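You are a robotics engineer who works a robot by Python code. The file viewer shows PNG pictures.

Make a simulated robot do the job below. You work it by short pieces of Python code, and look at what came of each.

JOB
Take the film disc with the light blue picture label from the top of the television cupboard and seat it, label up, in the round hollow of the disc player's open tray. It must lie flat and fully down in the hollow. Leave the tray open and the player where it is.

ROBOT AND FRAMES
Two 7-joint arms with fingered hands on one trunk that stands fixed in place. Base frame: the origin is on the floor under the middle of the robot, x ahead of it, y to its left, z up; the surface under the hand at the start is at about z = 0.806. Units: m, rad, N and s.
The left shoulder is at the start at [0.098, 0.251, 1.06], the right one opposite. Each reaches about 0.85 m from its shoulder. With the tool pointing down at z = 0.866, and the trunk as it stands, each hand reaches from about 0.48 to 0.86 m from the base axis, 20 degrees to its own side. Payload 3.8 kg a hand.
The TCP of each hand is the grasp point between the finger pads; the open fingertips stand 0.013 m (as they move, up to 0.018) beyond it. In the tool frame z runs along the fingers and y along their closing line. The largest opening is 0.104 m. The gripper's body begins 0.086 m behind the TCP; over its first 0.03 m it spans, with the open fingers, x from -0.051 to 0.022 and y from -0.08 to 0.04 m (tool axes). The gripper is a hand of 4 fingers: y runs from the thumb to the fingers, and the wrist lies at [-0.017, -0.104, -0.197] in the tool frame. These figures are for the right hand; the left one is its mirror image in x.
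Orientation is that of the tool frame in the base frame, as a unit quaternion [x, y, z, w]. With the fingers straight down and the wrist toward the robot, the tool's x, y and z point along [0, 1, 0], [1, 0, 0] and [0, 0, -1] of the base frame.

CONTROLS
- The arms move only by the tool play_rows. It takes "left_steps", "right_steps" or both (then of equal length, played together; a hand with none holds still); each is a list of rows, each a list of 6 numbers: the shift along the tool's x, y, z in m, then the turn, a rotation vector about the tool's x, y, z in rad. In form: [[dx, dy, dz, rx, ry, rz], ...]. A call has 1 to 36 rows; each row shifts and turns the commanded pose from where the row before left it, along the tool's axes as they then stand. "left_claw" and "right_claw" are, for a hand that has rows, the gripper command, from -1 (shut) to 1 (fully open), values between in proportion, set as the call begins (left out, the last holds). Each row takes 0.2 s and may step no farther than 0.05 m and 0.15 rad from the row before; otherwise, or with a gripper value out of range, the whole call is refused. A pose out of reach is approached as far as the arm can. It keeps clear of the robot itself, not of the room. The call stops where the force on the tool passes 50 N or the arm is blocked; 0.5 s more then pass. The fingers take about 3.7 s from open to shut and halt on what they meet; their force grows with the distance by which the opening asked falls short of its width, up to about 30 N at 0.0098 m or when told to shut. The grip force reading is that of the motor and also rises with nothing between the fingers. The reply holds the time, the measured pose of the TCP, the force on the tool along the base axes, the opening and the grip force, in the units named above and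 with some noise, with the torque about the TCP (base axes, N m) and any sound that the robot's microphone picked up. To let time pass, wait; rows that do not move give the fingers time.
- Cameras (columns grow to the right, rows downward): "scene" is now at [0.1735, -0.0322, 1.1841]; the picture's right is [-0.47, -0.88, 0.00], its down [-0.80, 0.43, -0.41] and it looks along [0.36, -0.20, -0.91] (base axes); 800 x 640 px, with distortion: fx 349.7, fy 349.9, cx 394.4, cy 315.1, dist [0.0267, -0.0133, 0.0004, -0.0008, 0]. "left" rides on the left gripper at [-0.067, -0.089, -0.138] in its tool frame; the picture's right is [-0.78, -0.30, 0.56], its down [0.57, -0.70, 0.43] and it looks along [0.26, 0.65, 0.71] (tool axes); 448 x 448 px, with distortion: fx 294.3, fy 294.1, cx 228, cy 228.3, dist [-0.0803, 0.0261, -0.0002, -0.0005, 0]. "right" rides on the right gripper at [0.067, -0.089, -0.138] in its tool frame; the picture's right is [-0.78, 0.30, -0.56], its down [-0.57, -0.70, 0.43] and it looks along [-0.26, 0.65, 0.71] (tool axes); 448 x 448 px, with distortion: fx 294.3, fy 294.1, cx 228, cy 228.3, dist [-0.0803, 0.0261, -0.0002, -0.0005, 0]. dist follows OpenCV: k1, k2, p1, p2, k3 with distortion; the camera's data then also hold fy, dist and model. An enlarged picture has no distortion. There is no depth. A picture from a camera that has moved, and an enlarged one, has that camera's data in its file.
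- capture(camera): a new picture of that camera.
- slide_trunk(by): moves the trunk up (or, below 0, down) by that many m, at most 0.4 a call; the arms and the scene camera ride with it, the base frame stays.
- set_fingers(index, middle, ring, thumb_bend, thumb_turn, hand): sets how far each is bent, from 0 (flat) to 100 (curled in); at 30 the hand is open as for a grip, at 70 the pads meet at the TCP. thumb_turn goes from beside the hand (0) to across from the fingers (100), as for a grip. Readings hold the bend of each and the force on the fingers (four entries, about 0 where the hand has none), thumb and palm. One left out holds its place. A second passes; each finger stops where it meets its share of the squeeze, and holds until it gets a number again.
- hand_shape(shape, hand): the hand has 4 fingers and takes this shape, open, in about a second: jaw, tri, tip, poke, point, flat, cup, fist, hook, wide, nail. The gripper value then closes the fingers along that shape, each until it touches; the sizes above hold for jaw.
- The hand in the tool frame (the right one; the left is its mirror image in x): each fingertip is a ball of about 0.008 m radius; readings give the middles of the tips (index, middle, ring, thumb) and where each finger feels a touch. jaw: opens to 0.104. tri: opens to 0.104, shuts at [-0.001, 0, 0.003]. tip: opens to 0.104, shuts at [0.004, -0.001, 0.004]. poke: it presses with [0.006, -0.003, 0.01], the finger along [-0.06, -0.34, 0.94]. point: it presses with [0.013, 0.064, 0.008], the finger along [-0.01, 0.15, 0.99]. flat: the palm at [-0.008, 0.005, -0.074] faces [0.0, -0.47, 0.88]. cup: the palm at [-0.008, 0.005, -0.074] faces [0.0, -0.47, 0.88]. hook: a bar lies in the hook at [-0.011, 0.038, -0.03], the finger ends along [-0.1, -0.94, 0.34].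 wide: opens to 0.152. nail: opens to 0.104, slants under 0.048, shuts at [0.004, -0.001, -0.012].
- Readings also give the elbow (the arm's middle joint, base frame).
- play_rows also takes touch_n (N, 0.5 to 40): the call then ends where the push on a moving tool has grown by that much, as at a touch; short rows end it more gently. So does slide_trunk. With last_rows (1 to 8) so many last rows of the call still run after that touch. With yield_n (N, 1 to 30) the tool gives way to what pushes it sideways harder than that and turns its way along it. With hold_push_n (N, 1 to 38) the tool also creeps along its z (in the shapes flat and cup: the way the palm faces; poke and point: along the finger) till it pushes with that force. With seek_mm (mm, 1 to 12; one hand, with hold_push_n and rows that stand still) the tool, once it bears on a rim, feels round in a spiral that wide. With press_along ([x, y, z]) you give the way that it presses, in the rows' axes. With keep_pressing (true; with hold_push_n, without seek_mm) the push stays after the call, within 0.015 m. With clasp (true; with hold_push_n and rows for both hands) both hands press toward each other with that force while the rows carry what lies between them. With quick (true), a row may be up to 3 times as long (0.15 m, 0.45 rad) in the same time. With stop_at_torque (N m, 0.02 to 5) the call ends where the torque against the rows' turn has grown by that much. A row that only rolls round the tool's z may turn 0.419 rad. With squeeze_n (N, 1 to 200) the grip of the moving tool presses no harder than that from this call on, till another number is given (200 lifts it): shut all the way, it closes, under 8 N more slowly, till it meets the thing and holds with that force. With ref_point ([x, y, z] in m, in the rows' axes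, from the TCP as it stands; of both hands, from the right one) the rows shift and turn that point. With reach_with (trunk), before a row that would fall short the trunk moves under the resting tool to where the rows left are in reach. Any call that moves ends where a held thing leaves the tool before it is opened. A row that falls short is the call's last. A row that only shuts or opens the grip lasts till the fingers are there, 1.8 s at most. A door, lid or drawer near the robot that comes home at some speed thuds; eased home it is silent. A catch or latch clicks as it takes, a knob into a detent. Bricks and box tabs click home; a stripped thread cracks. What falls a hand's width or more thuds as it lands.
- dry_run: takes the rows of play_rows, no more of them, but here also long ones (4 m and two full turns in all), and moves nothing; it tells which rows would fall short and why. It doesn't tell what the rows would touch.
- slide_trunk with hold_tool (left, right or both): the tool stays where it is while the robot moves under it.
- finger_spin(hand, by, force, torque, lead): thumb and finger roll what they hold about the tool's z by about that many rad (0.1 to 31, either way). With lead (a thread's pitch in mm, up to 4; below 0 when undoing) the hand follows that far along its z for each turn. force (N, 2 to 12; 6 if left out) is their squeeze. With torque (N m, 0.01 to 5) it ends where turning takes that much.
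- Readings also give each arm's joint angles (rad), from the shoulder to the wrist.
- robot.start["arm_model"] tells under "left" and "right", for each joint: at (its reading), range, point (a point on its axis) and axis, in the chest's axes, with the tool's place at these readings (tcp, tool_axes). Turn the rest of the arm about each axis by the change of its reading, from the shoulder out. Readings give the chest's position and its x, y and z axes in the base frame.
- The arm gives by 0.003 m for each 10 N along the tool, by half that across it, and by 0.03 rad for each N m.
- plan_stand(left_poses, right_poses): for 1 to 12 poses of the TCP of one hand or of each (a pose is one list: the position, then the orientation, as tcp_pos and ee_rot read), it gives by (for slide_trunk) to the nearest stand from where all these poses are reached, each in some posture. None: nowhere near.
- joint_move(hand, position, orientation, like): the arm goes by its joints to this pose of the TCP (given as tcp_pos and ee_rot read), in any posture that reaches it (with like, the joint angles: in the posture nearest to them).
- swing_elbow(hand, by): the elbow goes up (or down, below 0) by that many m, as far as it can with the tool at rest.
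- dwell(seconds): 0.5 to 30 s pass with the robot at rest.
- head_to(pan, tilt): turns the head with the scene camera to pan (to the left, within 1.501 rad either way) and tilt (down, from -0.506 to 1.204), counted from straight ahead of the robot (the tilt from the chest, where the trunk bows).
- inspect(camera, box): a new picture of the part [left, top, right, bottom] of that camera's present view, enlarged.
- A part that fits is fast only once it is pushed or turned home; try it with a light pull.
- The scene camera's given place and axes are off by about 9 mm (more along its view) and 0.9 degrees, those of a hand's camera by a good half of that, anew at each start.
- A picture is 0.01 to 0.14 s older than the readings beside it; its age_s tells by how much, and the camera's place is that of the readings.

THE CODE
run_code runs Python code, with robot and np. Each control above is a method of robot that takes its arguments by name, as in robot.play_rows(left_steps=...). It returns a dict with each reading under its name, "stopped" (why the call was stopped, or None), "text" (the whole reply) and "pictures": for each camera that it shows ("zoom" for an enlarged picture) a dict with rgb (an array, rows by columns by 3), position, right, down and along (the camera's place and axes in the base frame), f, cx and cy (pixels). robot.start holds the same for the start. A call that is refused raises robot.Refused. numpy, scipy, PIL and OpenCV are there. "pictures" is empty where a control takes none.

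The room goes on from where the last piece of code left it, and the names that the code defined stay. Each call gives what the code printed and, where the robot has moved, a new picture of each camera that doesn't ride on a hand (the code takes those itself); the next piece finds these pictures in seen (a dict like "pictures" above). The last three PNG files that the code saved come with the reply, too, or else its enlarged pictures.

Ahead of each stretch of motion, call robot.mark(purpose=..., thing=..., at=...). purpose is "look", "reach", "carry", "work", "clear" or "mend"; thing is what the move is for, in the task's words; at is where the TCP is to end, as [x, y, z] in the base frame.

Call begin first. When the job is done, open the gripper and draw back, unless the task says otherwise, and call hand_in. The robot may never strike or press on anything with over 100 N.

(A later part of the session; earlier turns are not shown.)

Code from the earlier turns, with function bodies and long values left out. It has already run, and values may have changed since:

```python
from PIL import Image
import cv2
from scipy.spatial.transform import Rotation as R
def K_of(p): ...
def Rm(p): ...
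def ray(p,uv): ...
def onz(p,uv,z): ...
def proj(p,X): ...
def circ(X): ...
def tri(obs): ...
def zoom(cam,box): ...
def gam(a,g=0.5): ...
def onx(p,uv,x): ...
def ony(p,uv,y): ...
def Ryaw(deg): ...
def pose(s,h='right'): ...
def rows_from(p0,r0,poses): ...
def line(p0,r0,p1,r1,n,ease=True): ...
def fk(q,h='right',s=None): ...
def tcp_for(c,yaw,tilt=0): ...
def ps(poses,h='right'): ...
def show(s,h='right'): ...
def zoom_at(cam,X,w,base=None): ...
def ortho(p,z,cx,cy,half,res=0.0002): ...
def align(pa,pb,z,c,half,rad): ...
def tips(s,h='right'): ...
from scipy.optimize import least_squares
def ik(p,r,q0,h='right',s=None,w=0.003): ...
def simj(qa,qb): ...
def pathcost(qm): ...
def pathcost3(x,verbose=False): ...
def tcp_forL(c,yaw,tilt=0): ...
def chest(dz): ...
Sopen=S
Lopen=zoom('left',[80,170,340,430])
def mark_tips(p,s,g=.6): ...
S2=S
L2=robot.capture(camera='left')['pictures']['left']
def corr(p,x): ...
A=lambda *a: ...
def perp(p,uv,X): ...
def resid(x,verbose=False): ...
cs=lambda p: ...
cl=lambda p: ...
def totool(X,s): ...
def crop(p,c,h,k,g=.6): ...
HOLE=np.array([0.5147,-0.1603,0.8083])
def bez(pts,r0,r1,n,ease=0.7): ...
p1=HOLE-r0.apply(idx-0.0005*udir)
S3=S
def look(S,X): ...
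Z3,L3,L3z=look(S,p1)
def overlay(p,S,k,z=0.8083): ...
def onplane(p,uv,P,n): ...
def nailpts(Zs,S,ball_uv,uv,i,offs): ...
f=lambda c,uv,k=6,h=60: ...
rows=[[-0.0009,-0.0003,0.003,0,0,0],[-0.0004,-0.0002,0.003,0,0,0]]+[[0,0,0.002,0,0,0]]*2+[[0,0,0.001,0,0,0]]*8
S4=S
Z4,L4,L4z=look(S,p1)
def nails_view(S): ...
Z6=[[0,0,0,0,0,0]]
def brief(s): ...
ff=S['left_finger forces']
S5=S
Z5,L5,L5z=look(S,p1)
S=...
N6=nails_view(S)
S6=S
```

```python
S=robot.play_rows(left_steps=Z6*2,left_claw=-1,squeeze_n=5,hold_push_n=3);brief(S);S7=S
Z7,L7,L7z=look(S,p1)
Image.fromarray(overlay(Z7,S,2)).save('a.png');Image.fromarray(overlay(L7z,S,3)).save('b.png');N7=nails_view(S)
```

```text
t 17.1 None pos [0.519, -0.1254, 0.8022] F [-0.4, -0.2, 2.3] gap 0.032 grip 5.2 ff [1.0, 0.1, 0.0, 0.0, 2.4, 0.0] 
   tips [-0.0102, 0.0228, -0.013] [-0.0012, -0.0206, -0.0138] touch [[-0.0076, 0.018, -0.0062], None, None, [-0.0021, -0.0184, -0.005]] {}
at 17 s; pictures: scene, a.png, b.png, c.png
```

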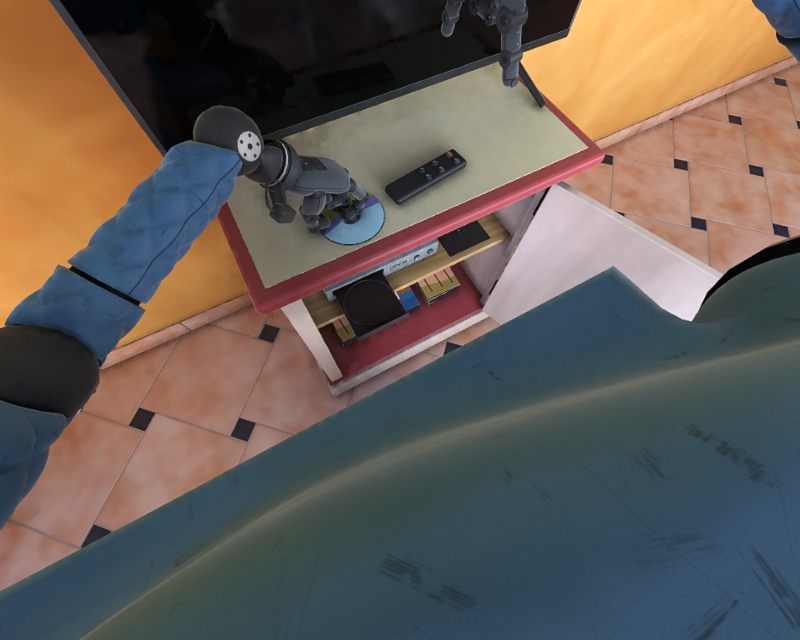

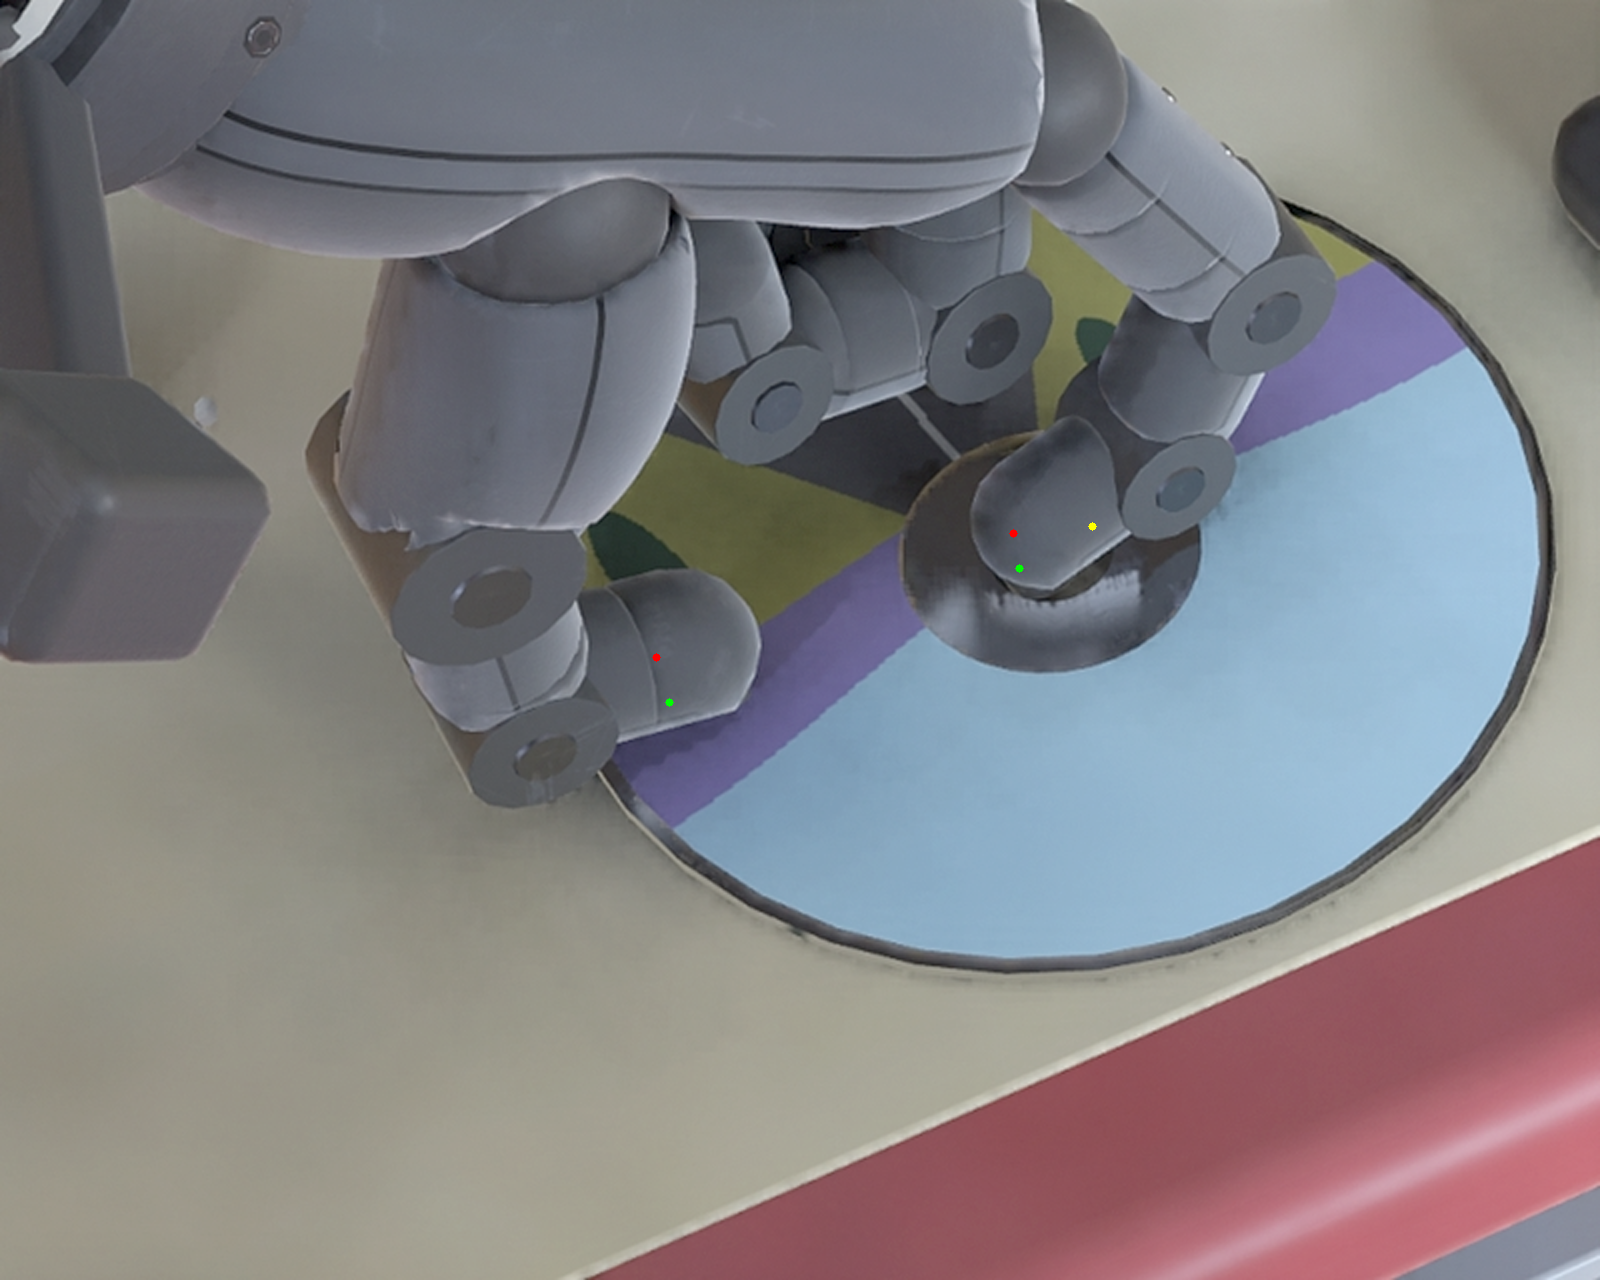

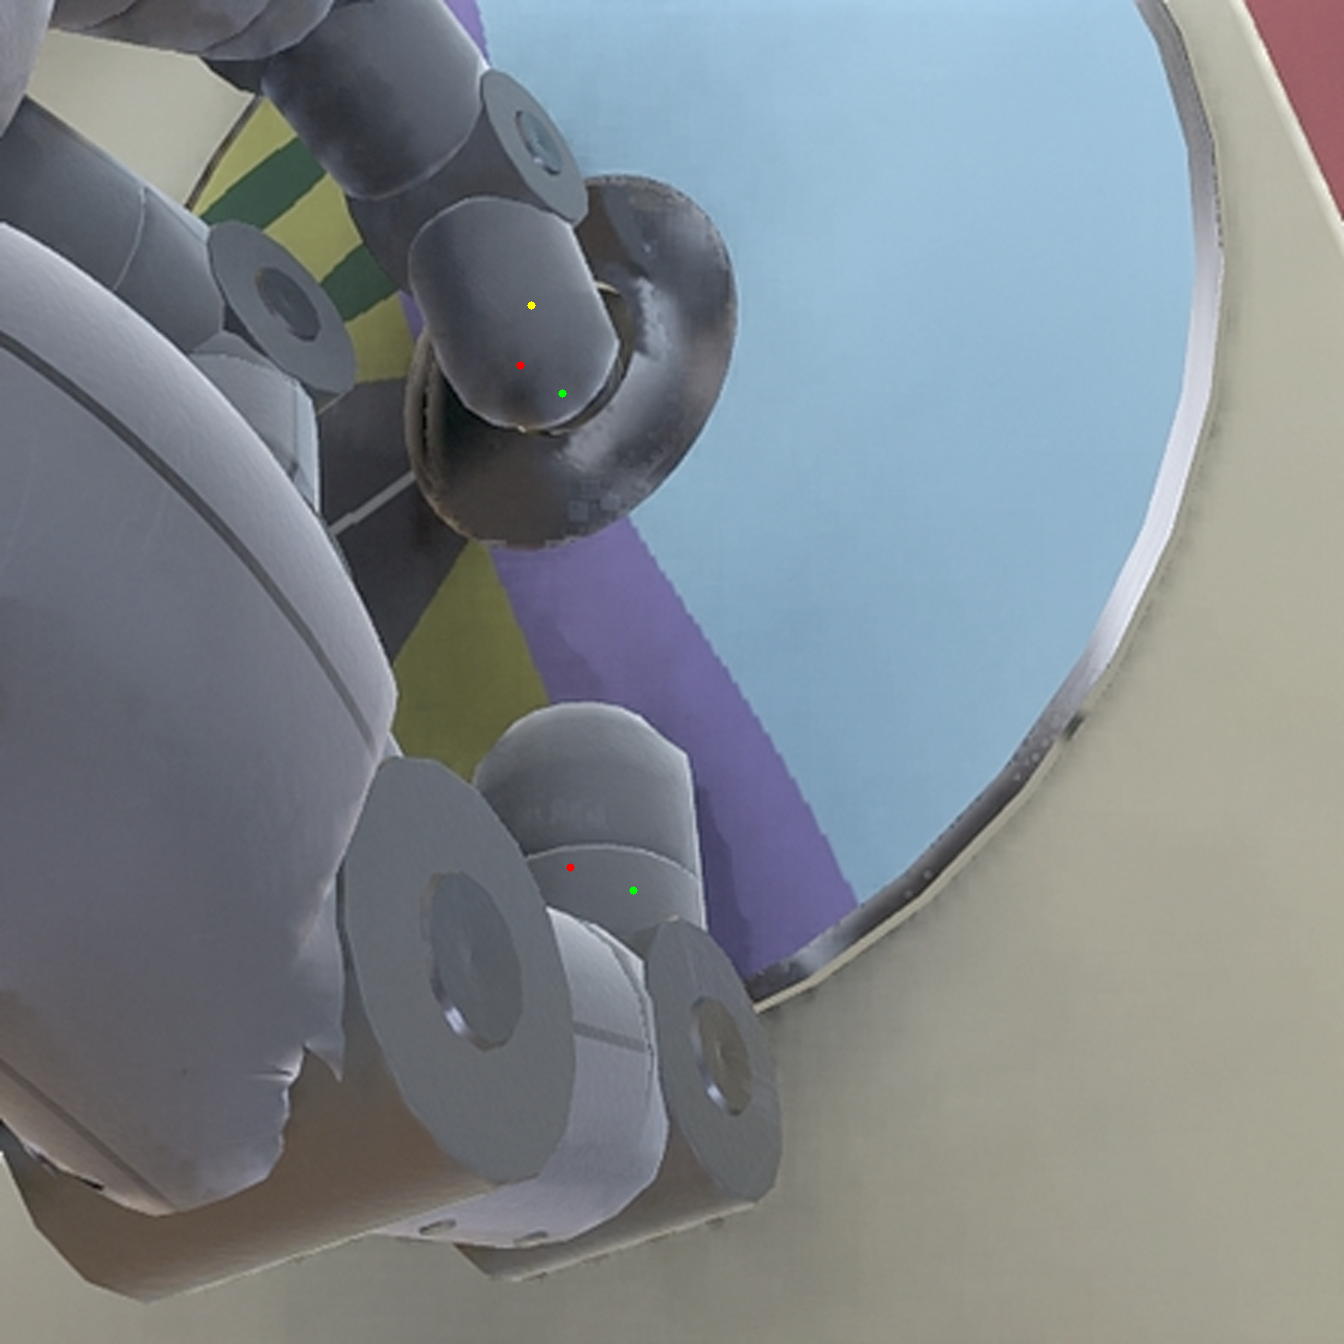

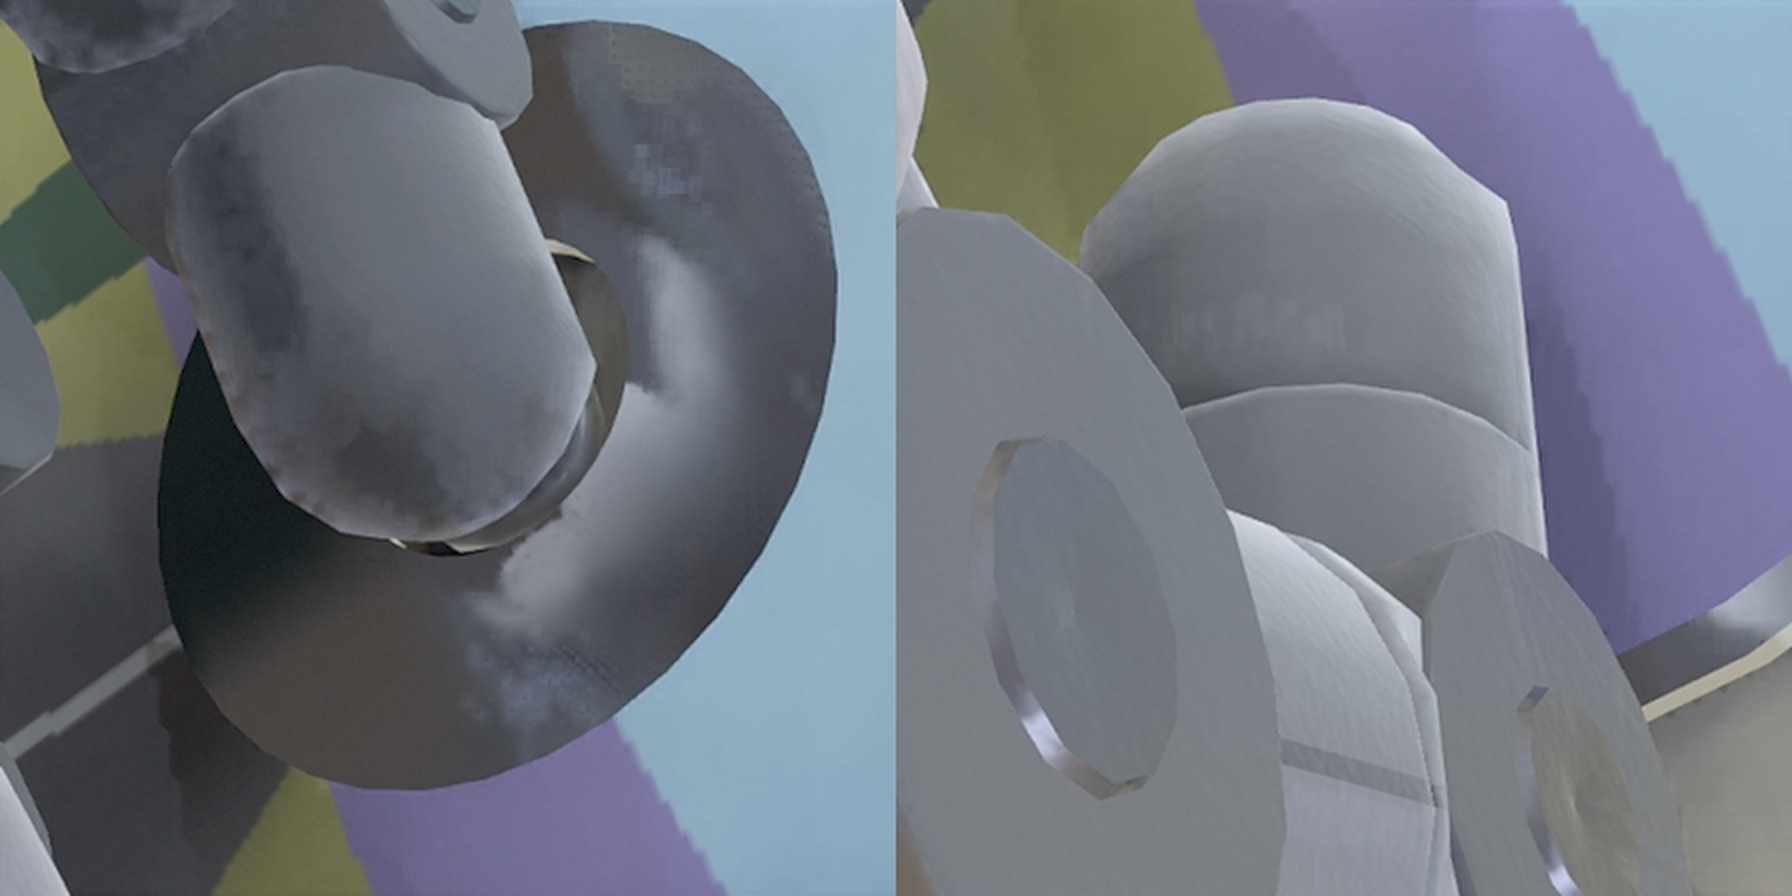

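```python
def label_edge(p,c0,z,n0=None,blue_only=True):
    # sub-pixel outer edge of the light blue part of the label, along radial lines
    im=p['rgb'].astype(np.float32);sc=cv2.GaussianBlur(im[:,:,2]-im[:,:,0],(0,0),0.8);H,W=sc.shape
    out=[];rr=np.arange(0.046,0.068,0.0001)
    for a in np.radians(np.arange(0,360,2.5)):
        X=np.c_[c0[0]+rr*np.cos(a),c0[1]+rr*np.sin(a),np.full(len(rr),z)];uv=proj(p,X).astype(np.float32)
        if uv.min()<2 or uv[:,0].max()>W-3 or uv[:,1].max()>H-3: continue
        v=cv2.remap(sc,uv[:,0][None],uv[:,1][None],cv2.INTER_LINEAR)[0];c=cv2.remap(im,uv[:,0][None],uv[:,1][None],cv2.INTER_LINEAR)[0]
        b=np.median(v[:25])
        if b<25 or (c[:25,1]-c[:25,0]).min()<12: continue
        i=np.argmax(v<b*0.55)
        if i<30 or (c[:i-8,1]-c[:i-8,0]).min()<8: continue
        out.append(uv[i])
    return np.array(out)
RL=0.0578
def fit_flat(p,c0,z):
    uv=label_edge(p,c0,z);X=onz(p,uv,z)
    o=least_squares(lambda c:np.linalg.norm(X[:,:2]-c,axis=1)-RL,np.array(c0[:2]),loss='soft_l1',f_scale=0.0002)
    return np.r_[o.x,z],len(uv),np.median(np.abs(o.fun))
# hand camera in the tool frame (nominal mount + fitted error): free of pose noise
def intool(p):
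    q=dict(p);M=np.array([[-0.7764,-0.2977,0.5556],[0.5722,-0.7025,0.4232],[0.2643,0.6465,0.7157]])
    q['position']=MOUNT[0];q['right'],q['down'],q['along']=MOUNT[1].T;return q
ms=[(totool(L['position'],s),pose(s,'left')[1].inv()*R.from_matrix(Rm(L))) for L,s in ((cl(L2),S2),(L3,S3),(L4,S4),(L5,S5),(L7,S7),(cl(Lopen),Sopen),(N6[0],S6))]
print(np.array([m[0] for m in ms]));MOUNT=(np.mean([m[0] for m in ms],0),R.concatenate([m[1] for m in ms]).mean().as_matrix())
Z8,L8,L8z=look(S,p1)
for n,Zs,Ll,s in (('4',Z4,L4,S4),('5',Z5,L5,S5),('7',Z7,L7,S7),('8',Z8,L8,S7)):
    c0=HOLE+([0,0.005,0] if n>'6' else 0)
    a=fit_flat(Zs,c0,0.8083);b=fit_flat(Ll,c0,0.8083);print(n,a,b,'tool',MOUNT[0]+MOUNT[1]@Rm(Ll).T@(b[0]-Ll['position']))
Image.fromarray(overlay(Z8,S,2)).save('a.png')
```

```text
[[-0.0685 -0.0951 -0.1401]
 [-0.0693 -0.0952 -0.1404]
 [-0.0701 -0.0944 -0.1416]
 [-0.0683 -0.0944 -0.1397]
 [-0.0706 -0.0928 -0.1396]
 [-0.068  -0.0961 -0.1407]
 [-0.0671 -0.0939 -0.1413]]
4 (array([ 0.5154, -0.1601,  0.8083]), 45, np.float64(5.727641408234674e-05)) (array([ 0.5154, -0.1593,  0.8083]), 68, np.float64(9.519083082954252e-05)) tool [-0.0089  0.0319 -0.0048]
5 (array([ 0.5155, -0.1601,  0.8083]), 45, np.float64(5.753540903669779e-05)) (array([ 0.5154, -0.1589,  0.8083]), 68, np.float64(9.357401920631961e-05)) tool [-0.0088  0.0311 -0.0054]
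7 (array([ 0.5139, -0.1543,  0.8083]), 52, np.float64(5.725078316114879e-05)) (array([ 0.5131, -0.1537,  0.8083]), 65, np.float64(7.736536408375211e-05)) tool [-0.0091  0.0251 -0.0078]
8 (array([ 0.5139, -0.1543,  0.8083]), 52, np.float64(5.9439779794109165e-05)) (array([ 0.5131, -0.1537,  0.8083]), 65, np.float64(7.206370387614208e-05)) tool [-0.0091  0.0251 -0.0078]
at 17 s; pictures: a.png
```

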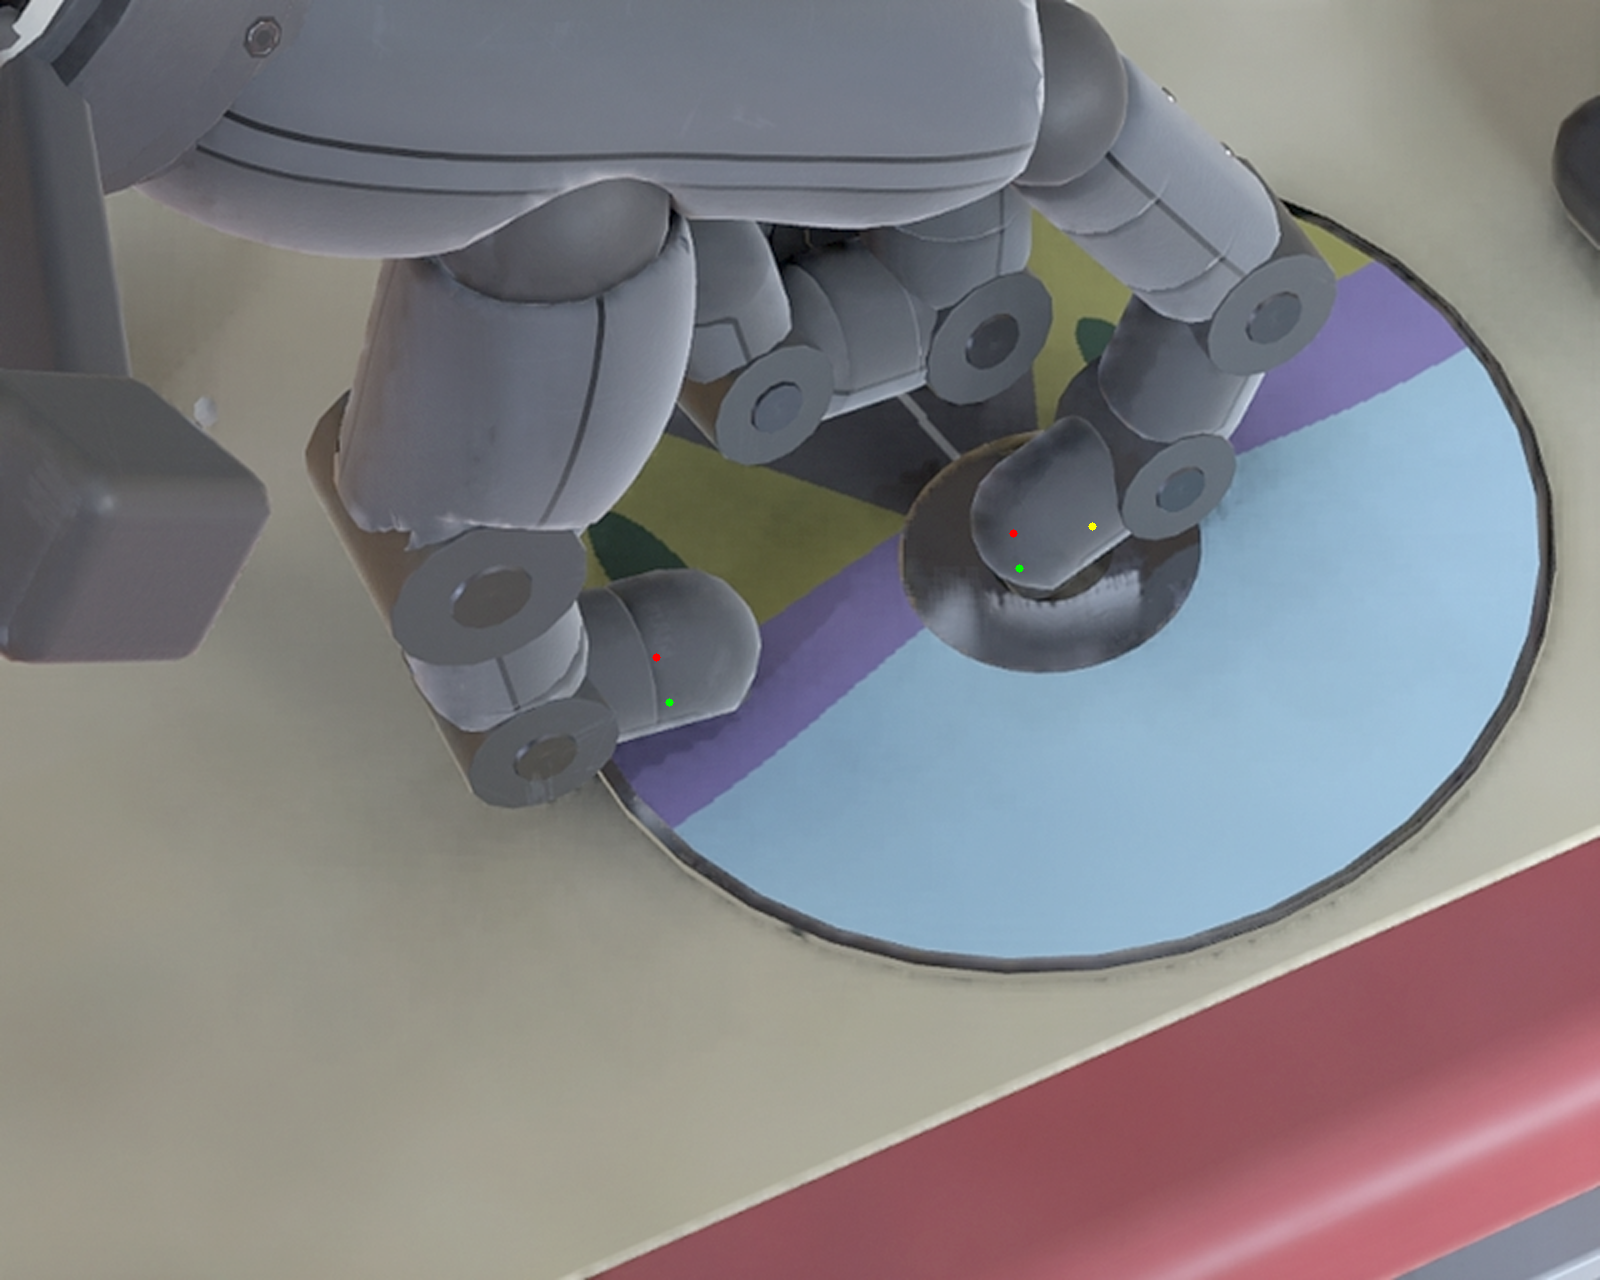

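```python
def cam_pose():
    L=cl(robot.capture(camera='left')['pictures']['left'])
    r=R.from_matrix(Rm(L)@MOUNT[1].T);return L['position']-r.apply(MOUNT[0]),r,L
for i in range(2): a=cam_pose();print(a[0],a[1].as_quat())
p0,r0,_=cam_pose()
HOLE=np.array([0.5133,-0.1538,0.8083])
RG=r0*R.from_rotvec([-0.028,0,0])
HT=np.array([-0.0095,0.0328,0])
p1=HOLE-RG.apply(HT);p1[2]=p0[2]+0.007
robot.mark(purpose='mend',thing='film disc with the light blue picture label',at=[float(p1[0]),float(p1[1]),0.802])
poses=[(p0+[0,0,0.005],r0)]+line(p0+[0,0,0.005],r0,p1,RG,2)
S=robot.play_rows(left_steps=rows_from(p0,r0,poses),left_claw=-0.04,squeeze_n=15);brief(S)
Z9,L9,L9z=look(S,p1)
p0,r0,_=cam_pose();a=fit_flat(Z9,HOLE,0.8083);b=fit_flat(L9,HOLE,0.8083)
print(p0,r0.as_quat(),a,b,r0.inv().apply(a[0]-p0),r0.inv().apply(b[0]-p0))
HOLE=(a[0]+b[0])/2
Image.fromarray(overlay(Z9,S,2)).save('a.png');Image.fromarray(overlay(L9z,S,3)).save('b.png')
```

```text
[ 0.5176 -0.1272  0.8012] [ 0.9959  0.089  -0.0015 -0.0141]
[ 0.5176 -0.1272  0.8012] [ 0.9959  0.089  -0.0015 -0.0141]
t 18.2 None pos [0.5177, -0.1198, 0.8088] F [-0.9, 0.3, 0.2] gap 0.0502 grip 0.1 ff [0.1, 0.1, 0.1, 0.0, 0.0, 0.0] 
   tips [-0.0097, 0.0324, -0.0096] [-0.0018, -0.0334, -0.0117] touch None {}
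[ 0.5185 -0.1194  0.8085] [ 0.996   0.0892 -0.0032 -0.0018] (array([ 0.5138, -0.1525,  0.8083]), 46, np.float64(5.279513099350902e-05)) (array([ 0.5149, -0.152 ,  0.8083]), 69, np.float64(9.092672438679172e-05)) [-0.0104  0.0318  0.0001] [-0.0093  0.0314  0.0001]
at 18 s; pictures: scene, a.png, b.png
```

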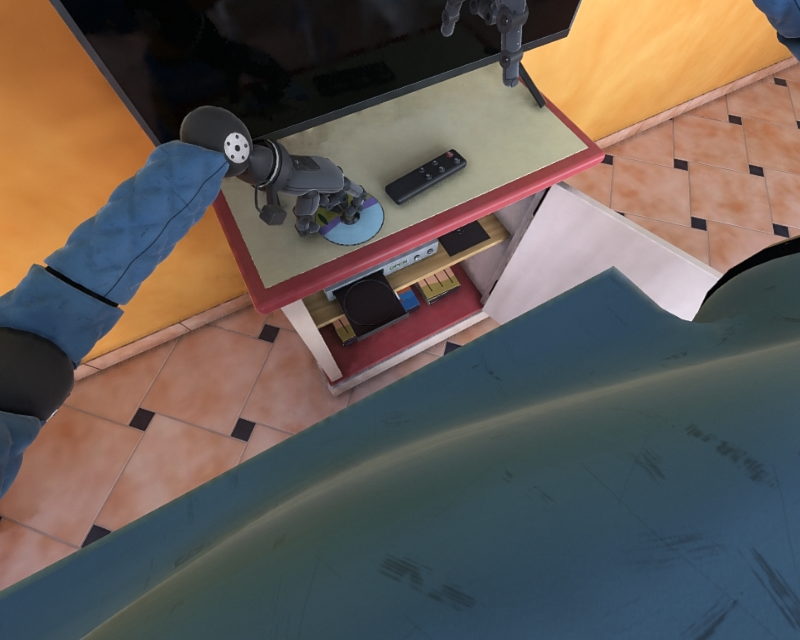

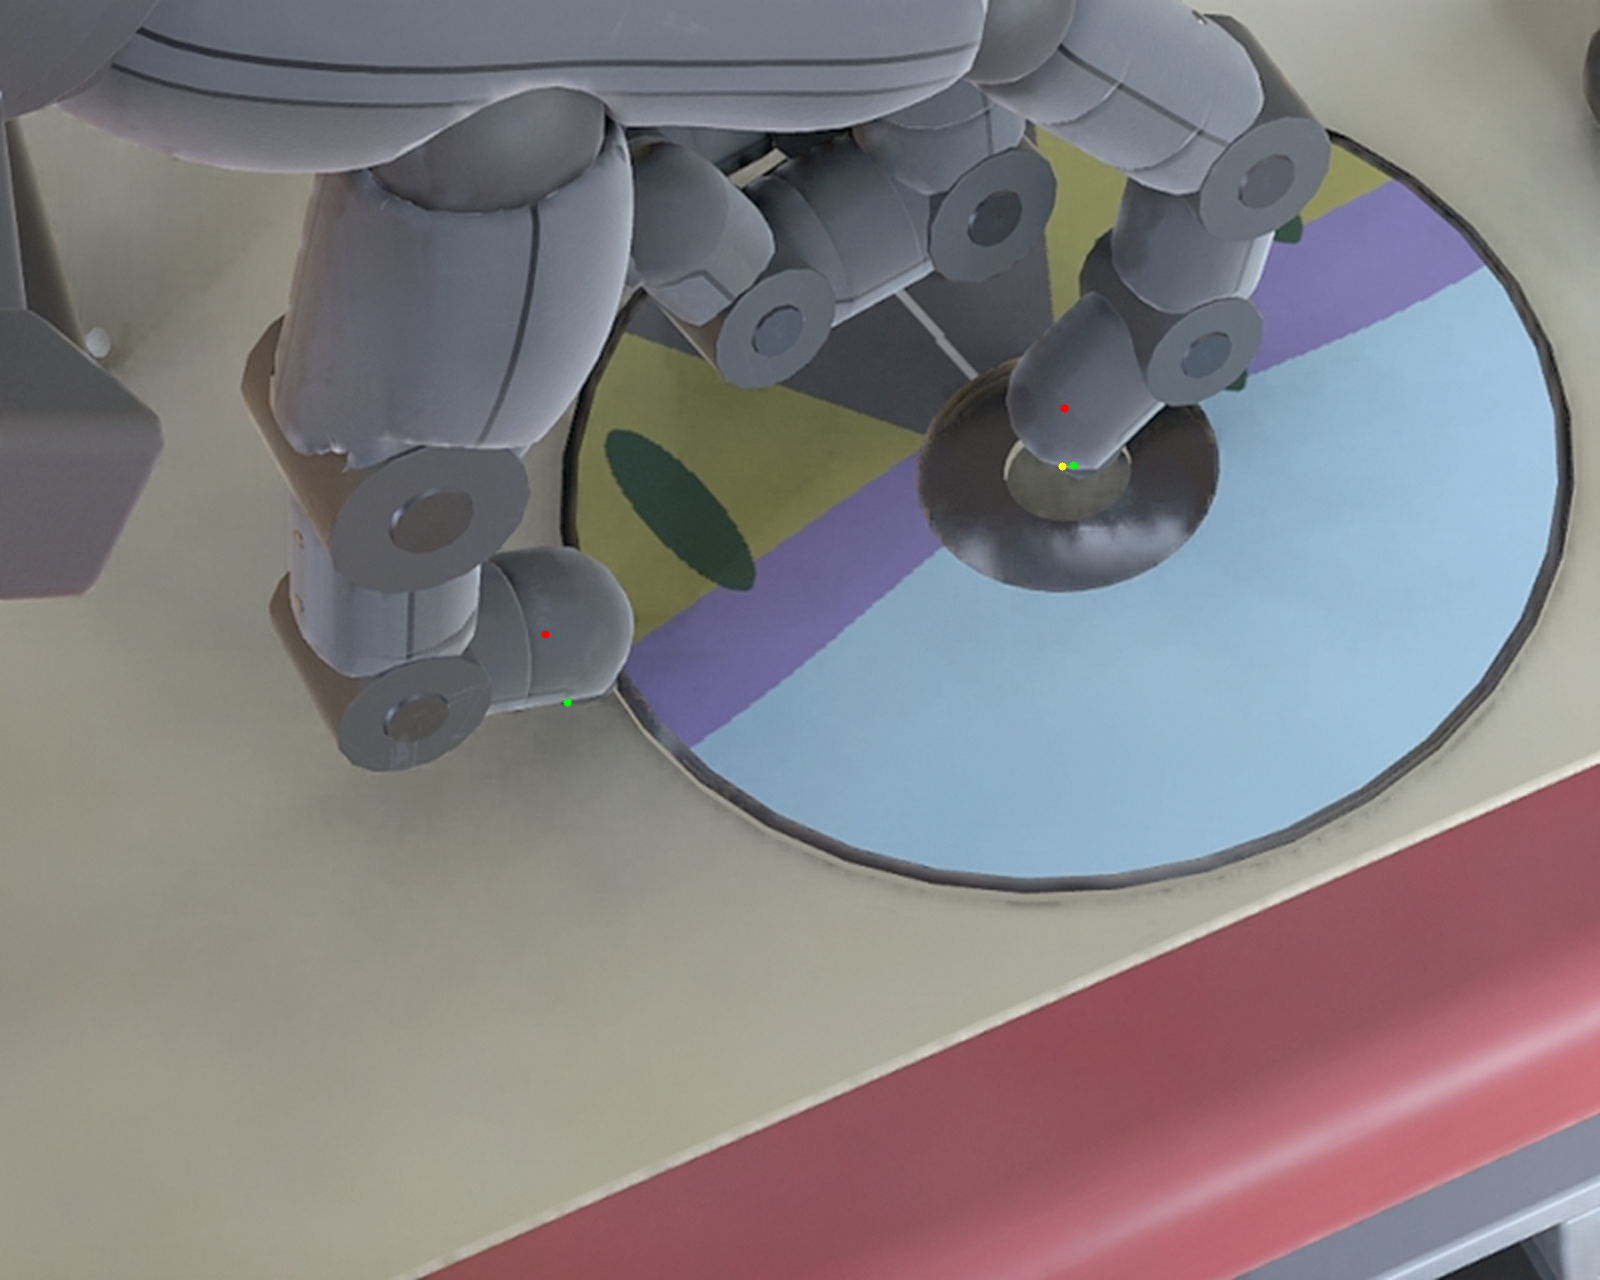

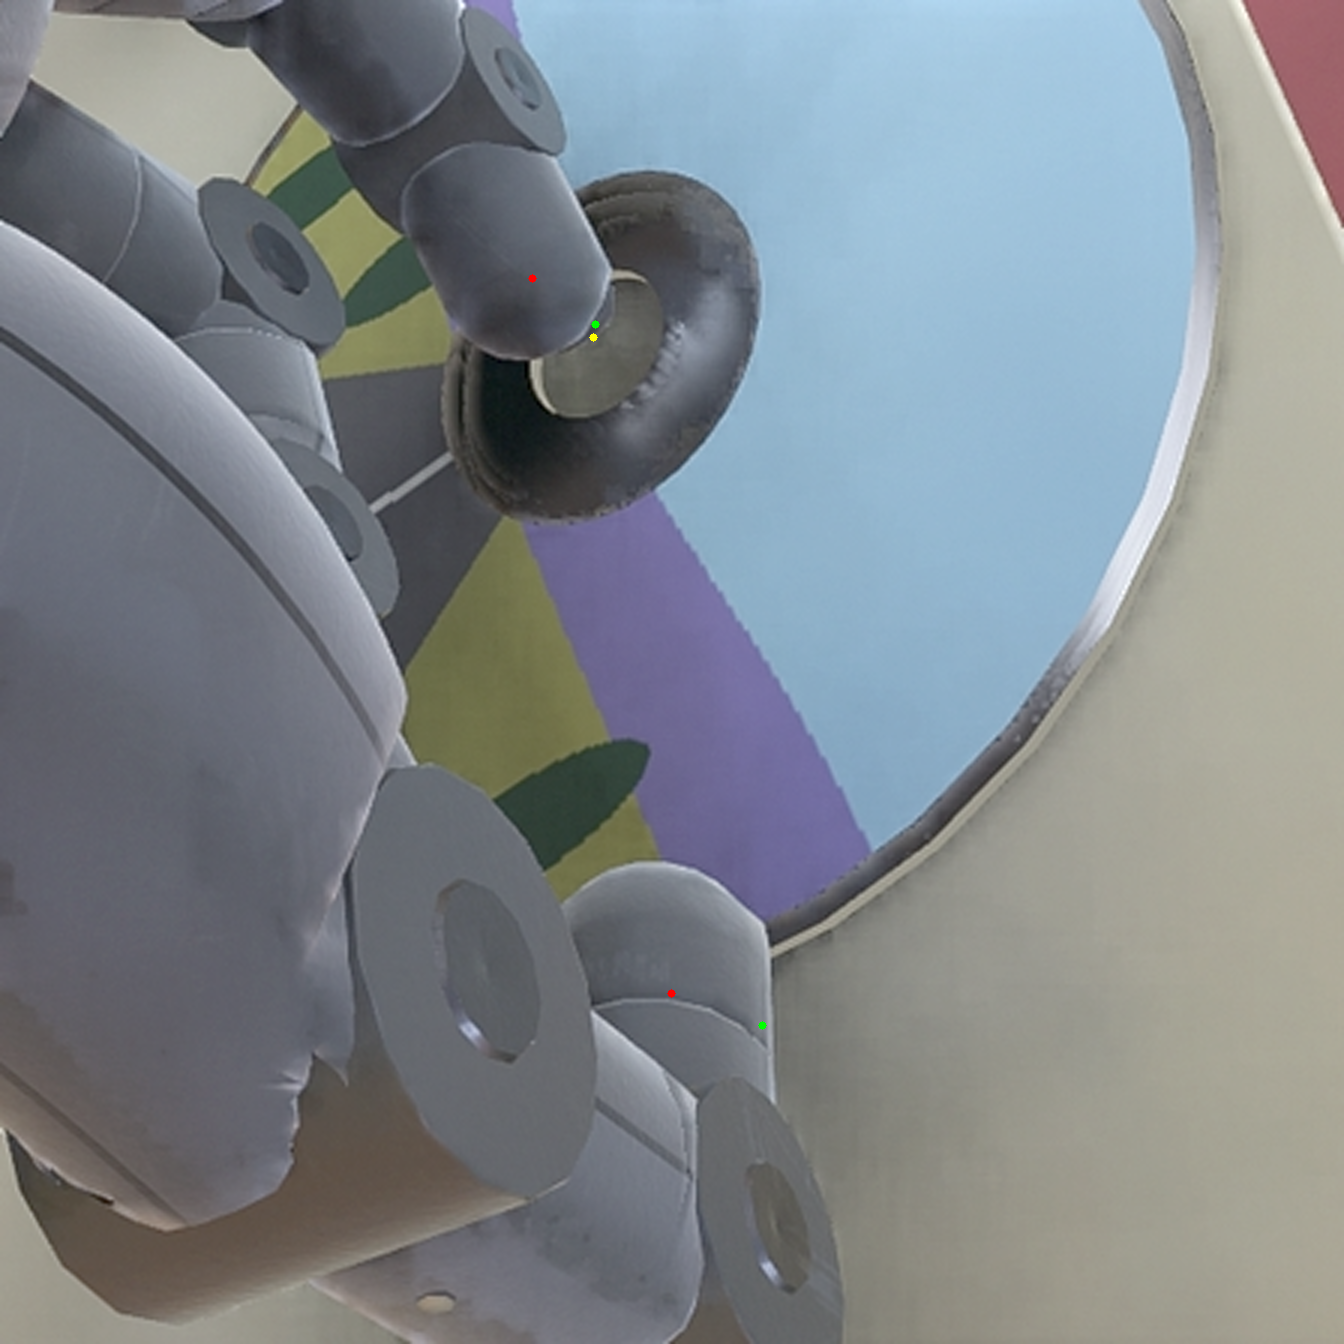

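```python
rows=[[0,-0.0014,0.001,0,0,0],[0,-0.0005,0.001,0,0,0]]+[[0,0,0.001,0,0,0]]*7
S=robot.play_rows(left_steps=rows,touch_n=2.0);brief(S)
S=robot.play_rows(left_steps=Z6*3,hold_push_n=5);brief(S);S10=S
def state(S,save=True):
    global HOLE
    Zs,Ll,Lz=look(S,p1)
    p0,r0,_=cam_pose();a=fit_flat(Zs,HOLE,0.8083);b=fit_flat(Ll,HOLE,0.8083)
    print(p0,r0.as_quat(),a,b,'\n tool',r0.inv().apply(a[0]-p0),r0.inv().apply(b[0]-p0))
    HOLE=(a[0]+b[0])/2
    Image.fromarray(overlay(Zs,S,2)).save('a.png');Image.fromarray(overlay(Lz,S,3)).save('b.png');N=nails_view(S)
    return Zs,Ll,Lz,N
V10=state(S)
```

```text
t 20.1 stopped in row 7 (left hand): the force on the tool changed by as much as was asked; the commanded pose now lies on the row's line, as far along as the tool got pos [0.5173, -0.1173, 0.8038] F [-0.4, -0.2, -0.2] gap 0.0502 grip 0.1 ff [0.0, 0.0, 0.0, 0.0, 0.0, 0.0] 
   tips [-0.0101, 0.0311, -0.0099] [-0.0018, -0.0334, -0.0117] touch None {}
t 20.8 None pos [0.5172, -0.1179, 0.8035] F [0.9, 1.6, 5.8] gap 0.0494 grip 0.0 ff [2.2, 0.0, 0.1, 0.0, 3.8, 0.1] 
   tips [-0.0108, 0.0314, -0.0113] [-0.0006, -0.0334, -0.0119] touch [[-0.014, 0.0271, -0.0029], None, None, [-0.0063, -0.0289, -0.0024]] {}
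[ 0.5182 -0.1173  0.8033] [ 0.9961  0.0883 -0.0016 -0.0008] (array([ 0.5138, -0.1526,  0.8083]), 50, np.float64(5.4205709604803615e-05)) (array([ 0.5152, -0.1521,  0.8083]), 67, np.float64(0.00011001686577524067)) 
 tool [-0.0106  0.0339 -0.005 ] [-0.0091  0.0337 -0.005 ]
at 21 s; pictures: scene, a.png, b.png, c.png
```

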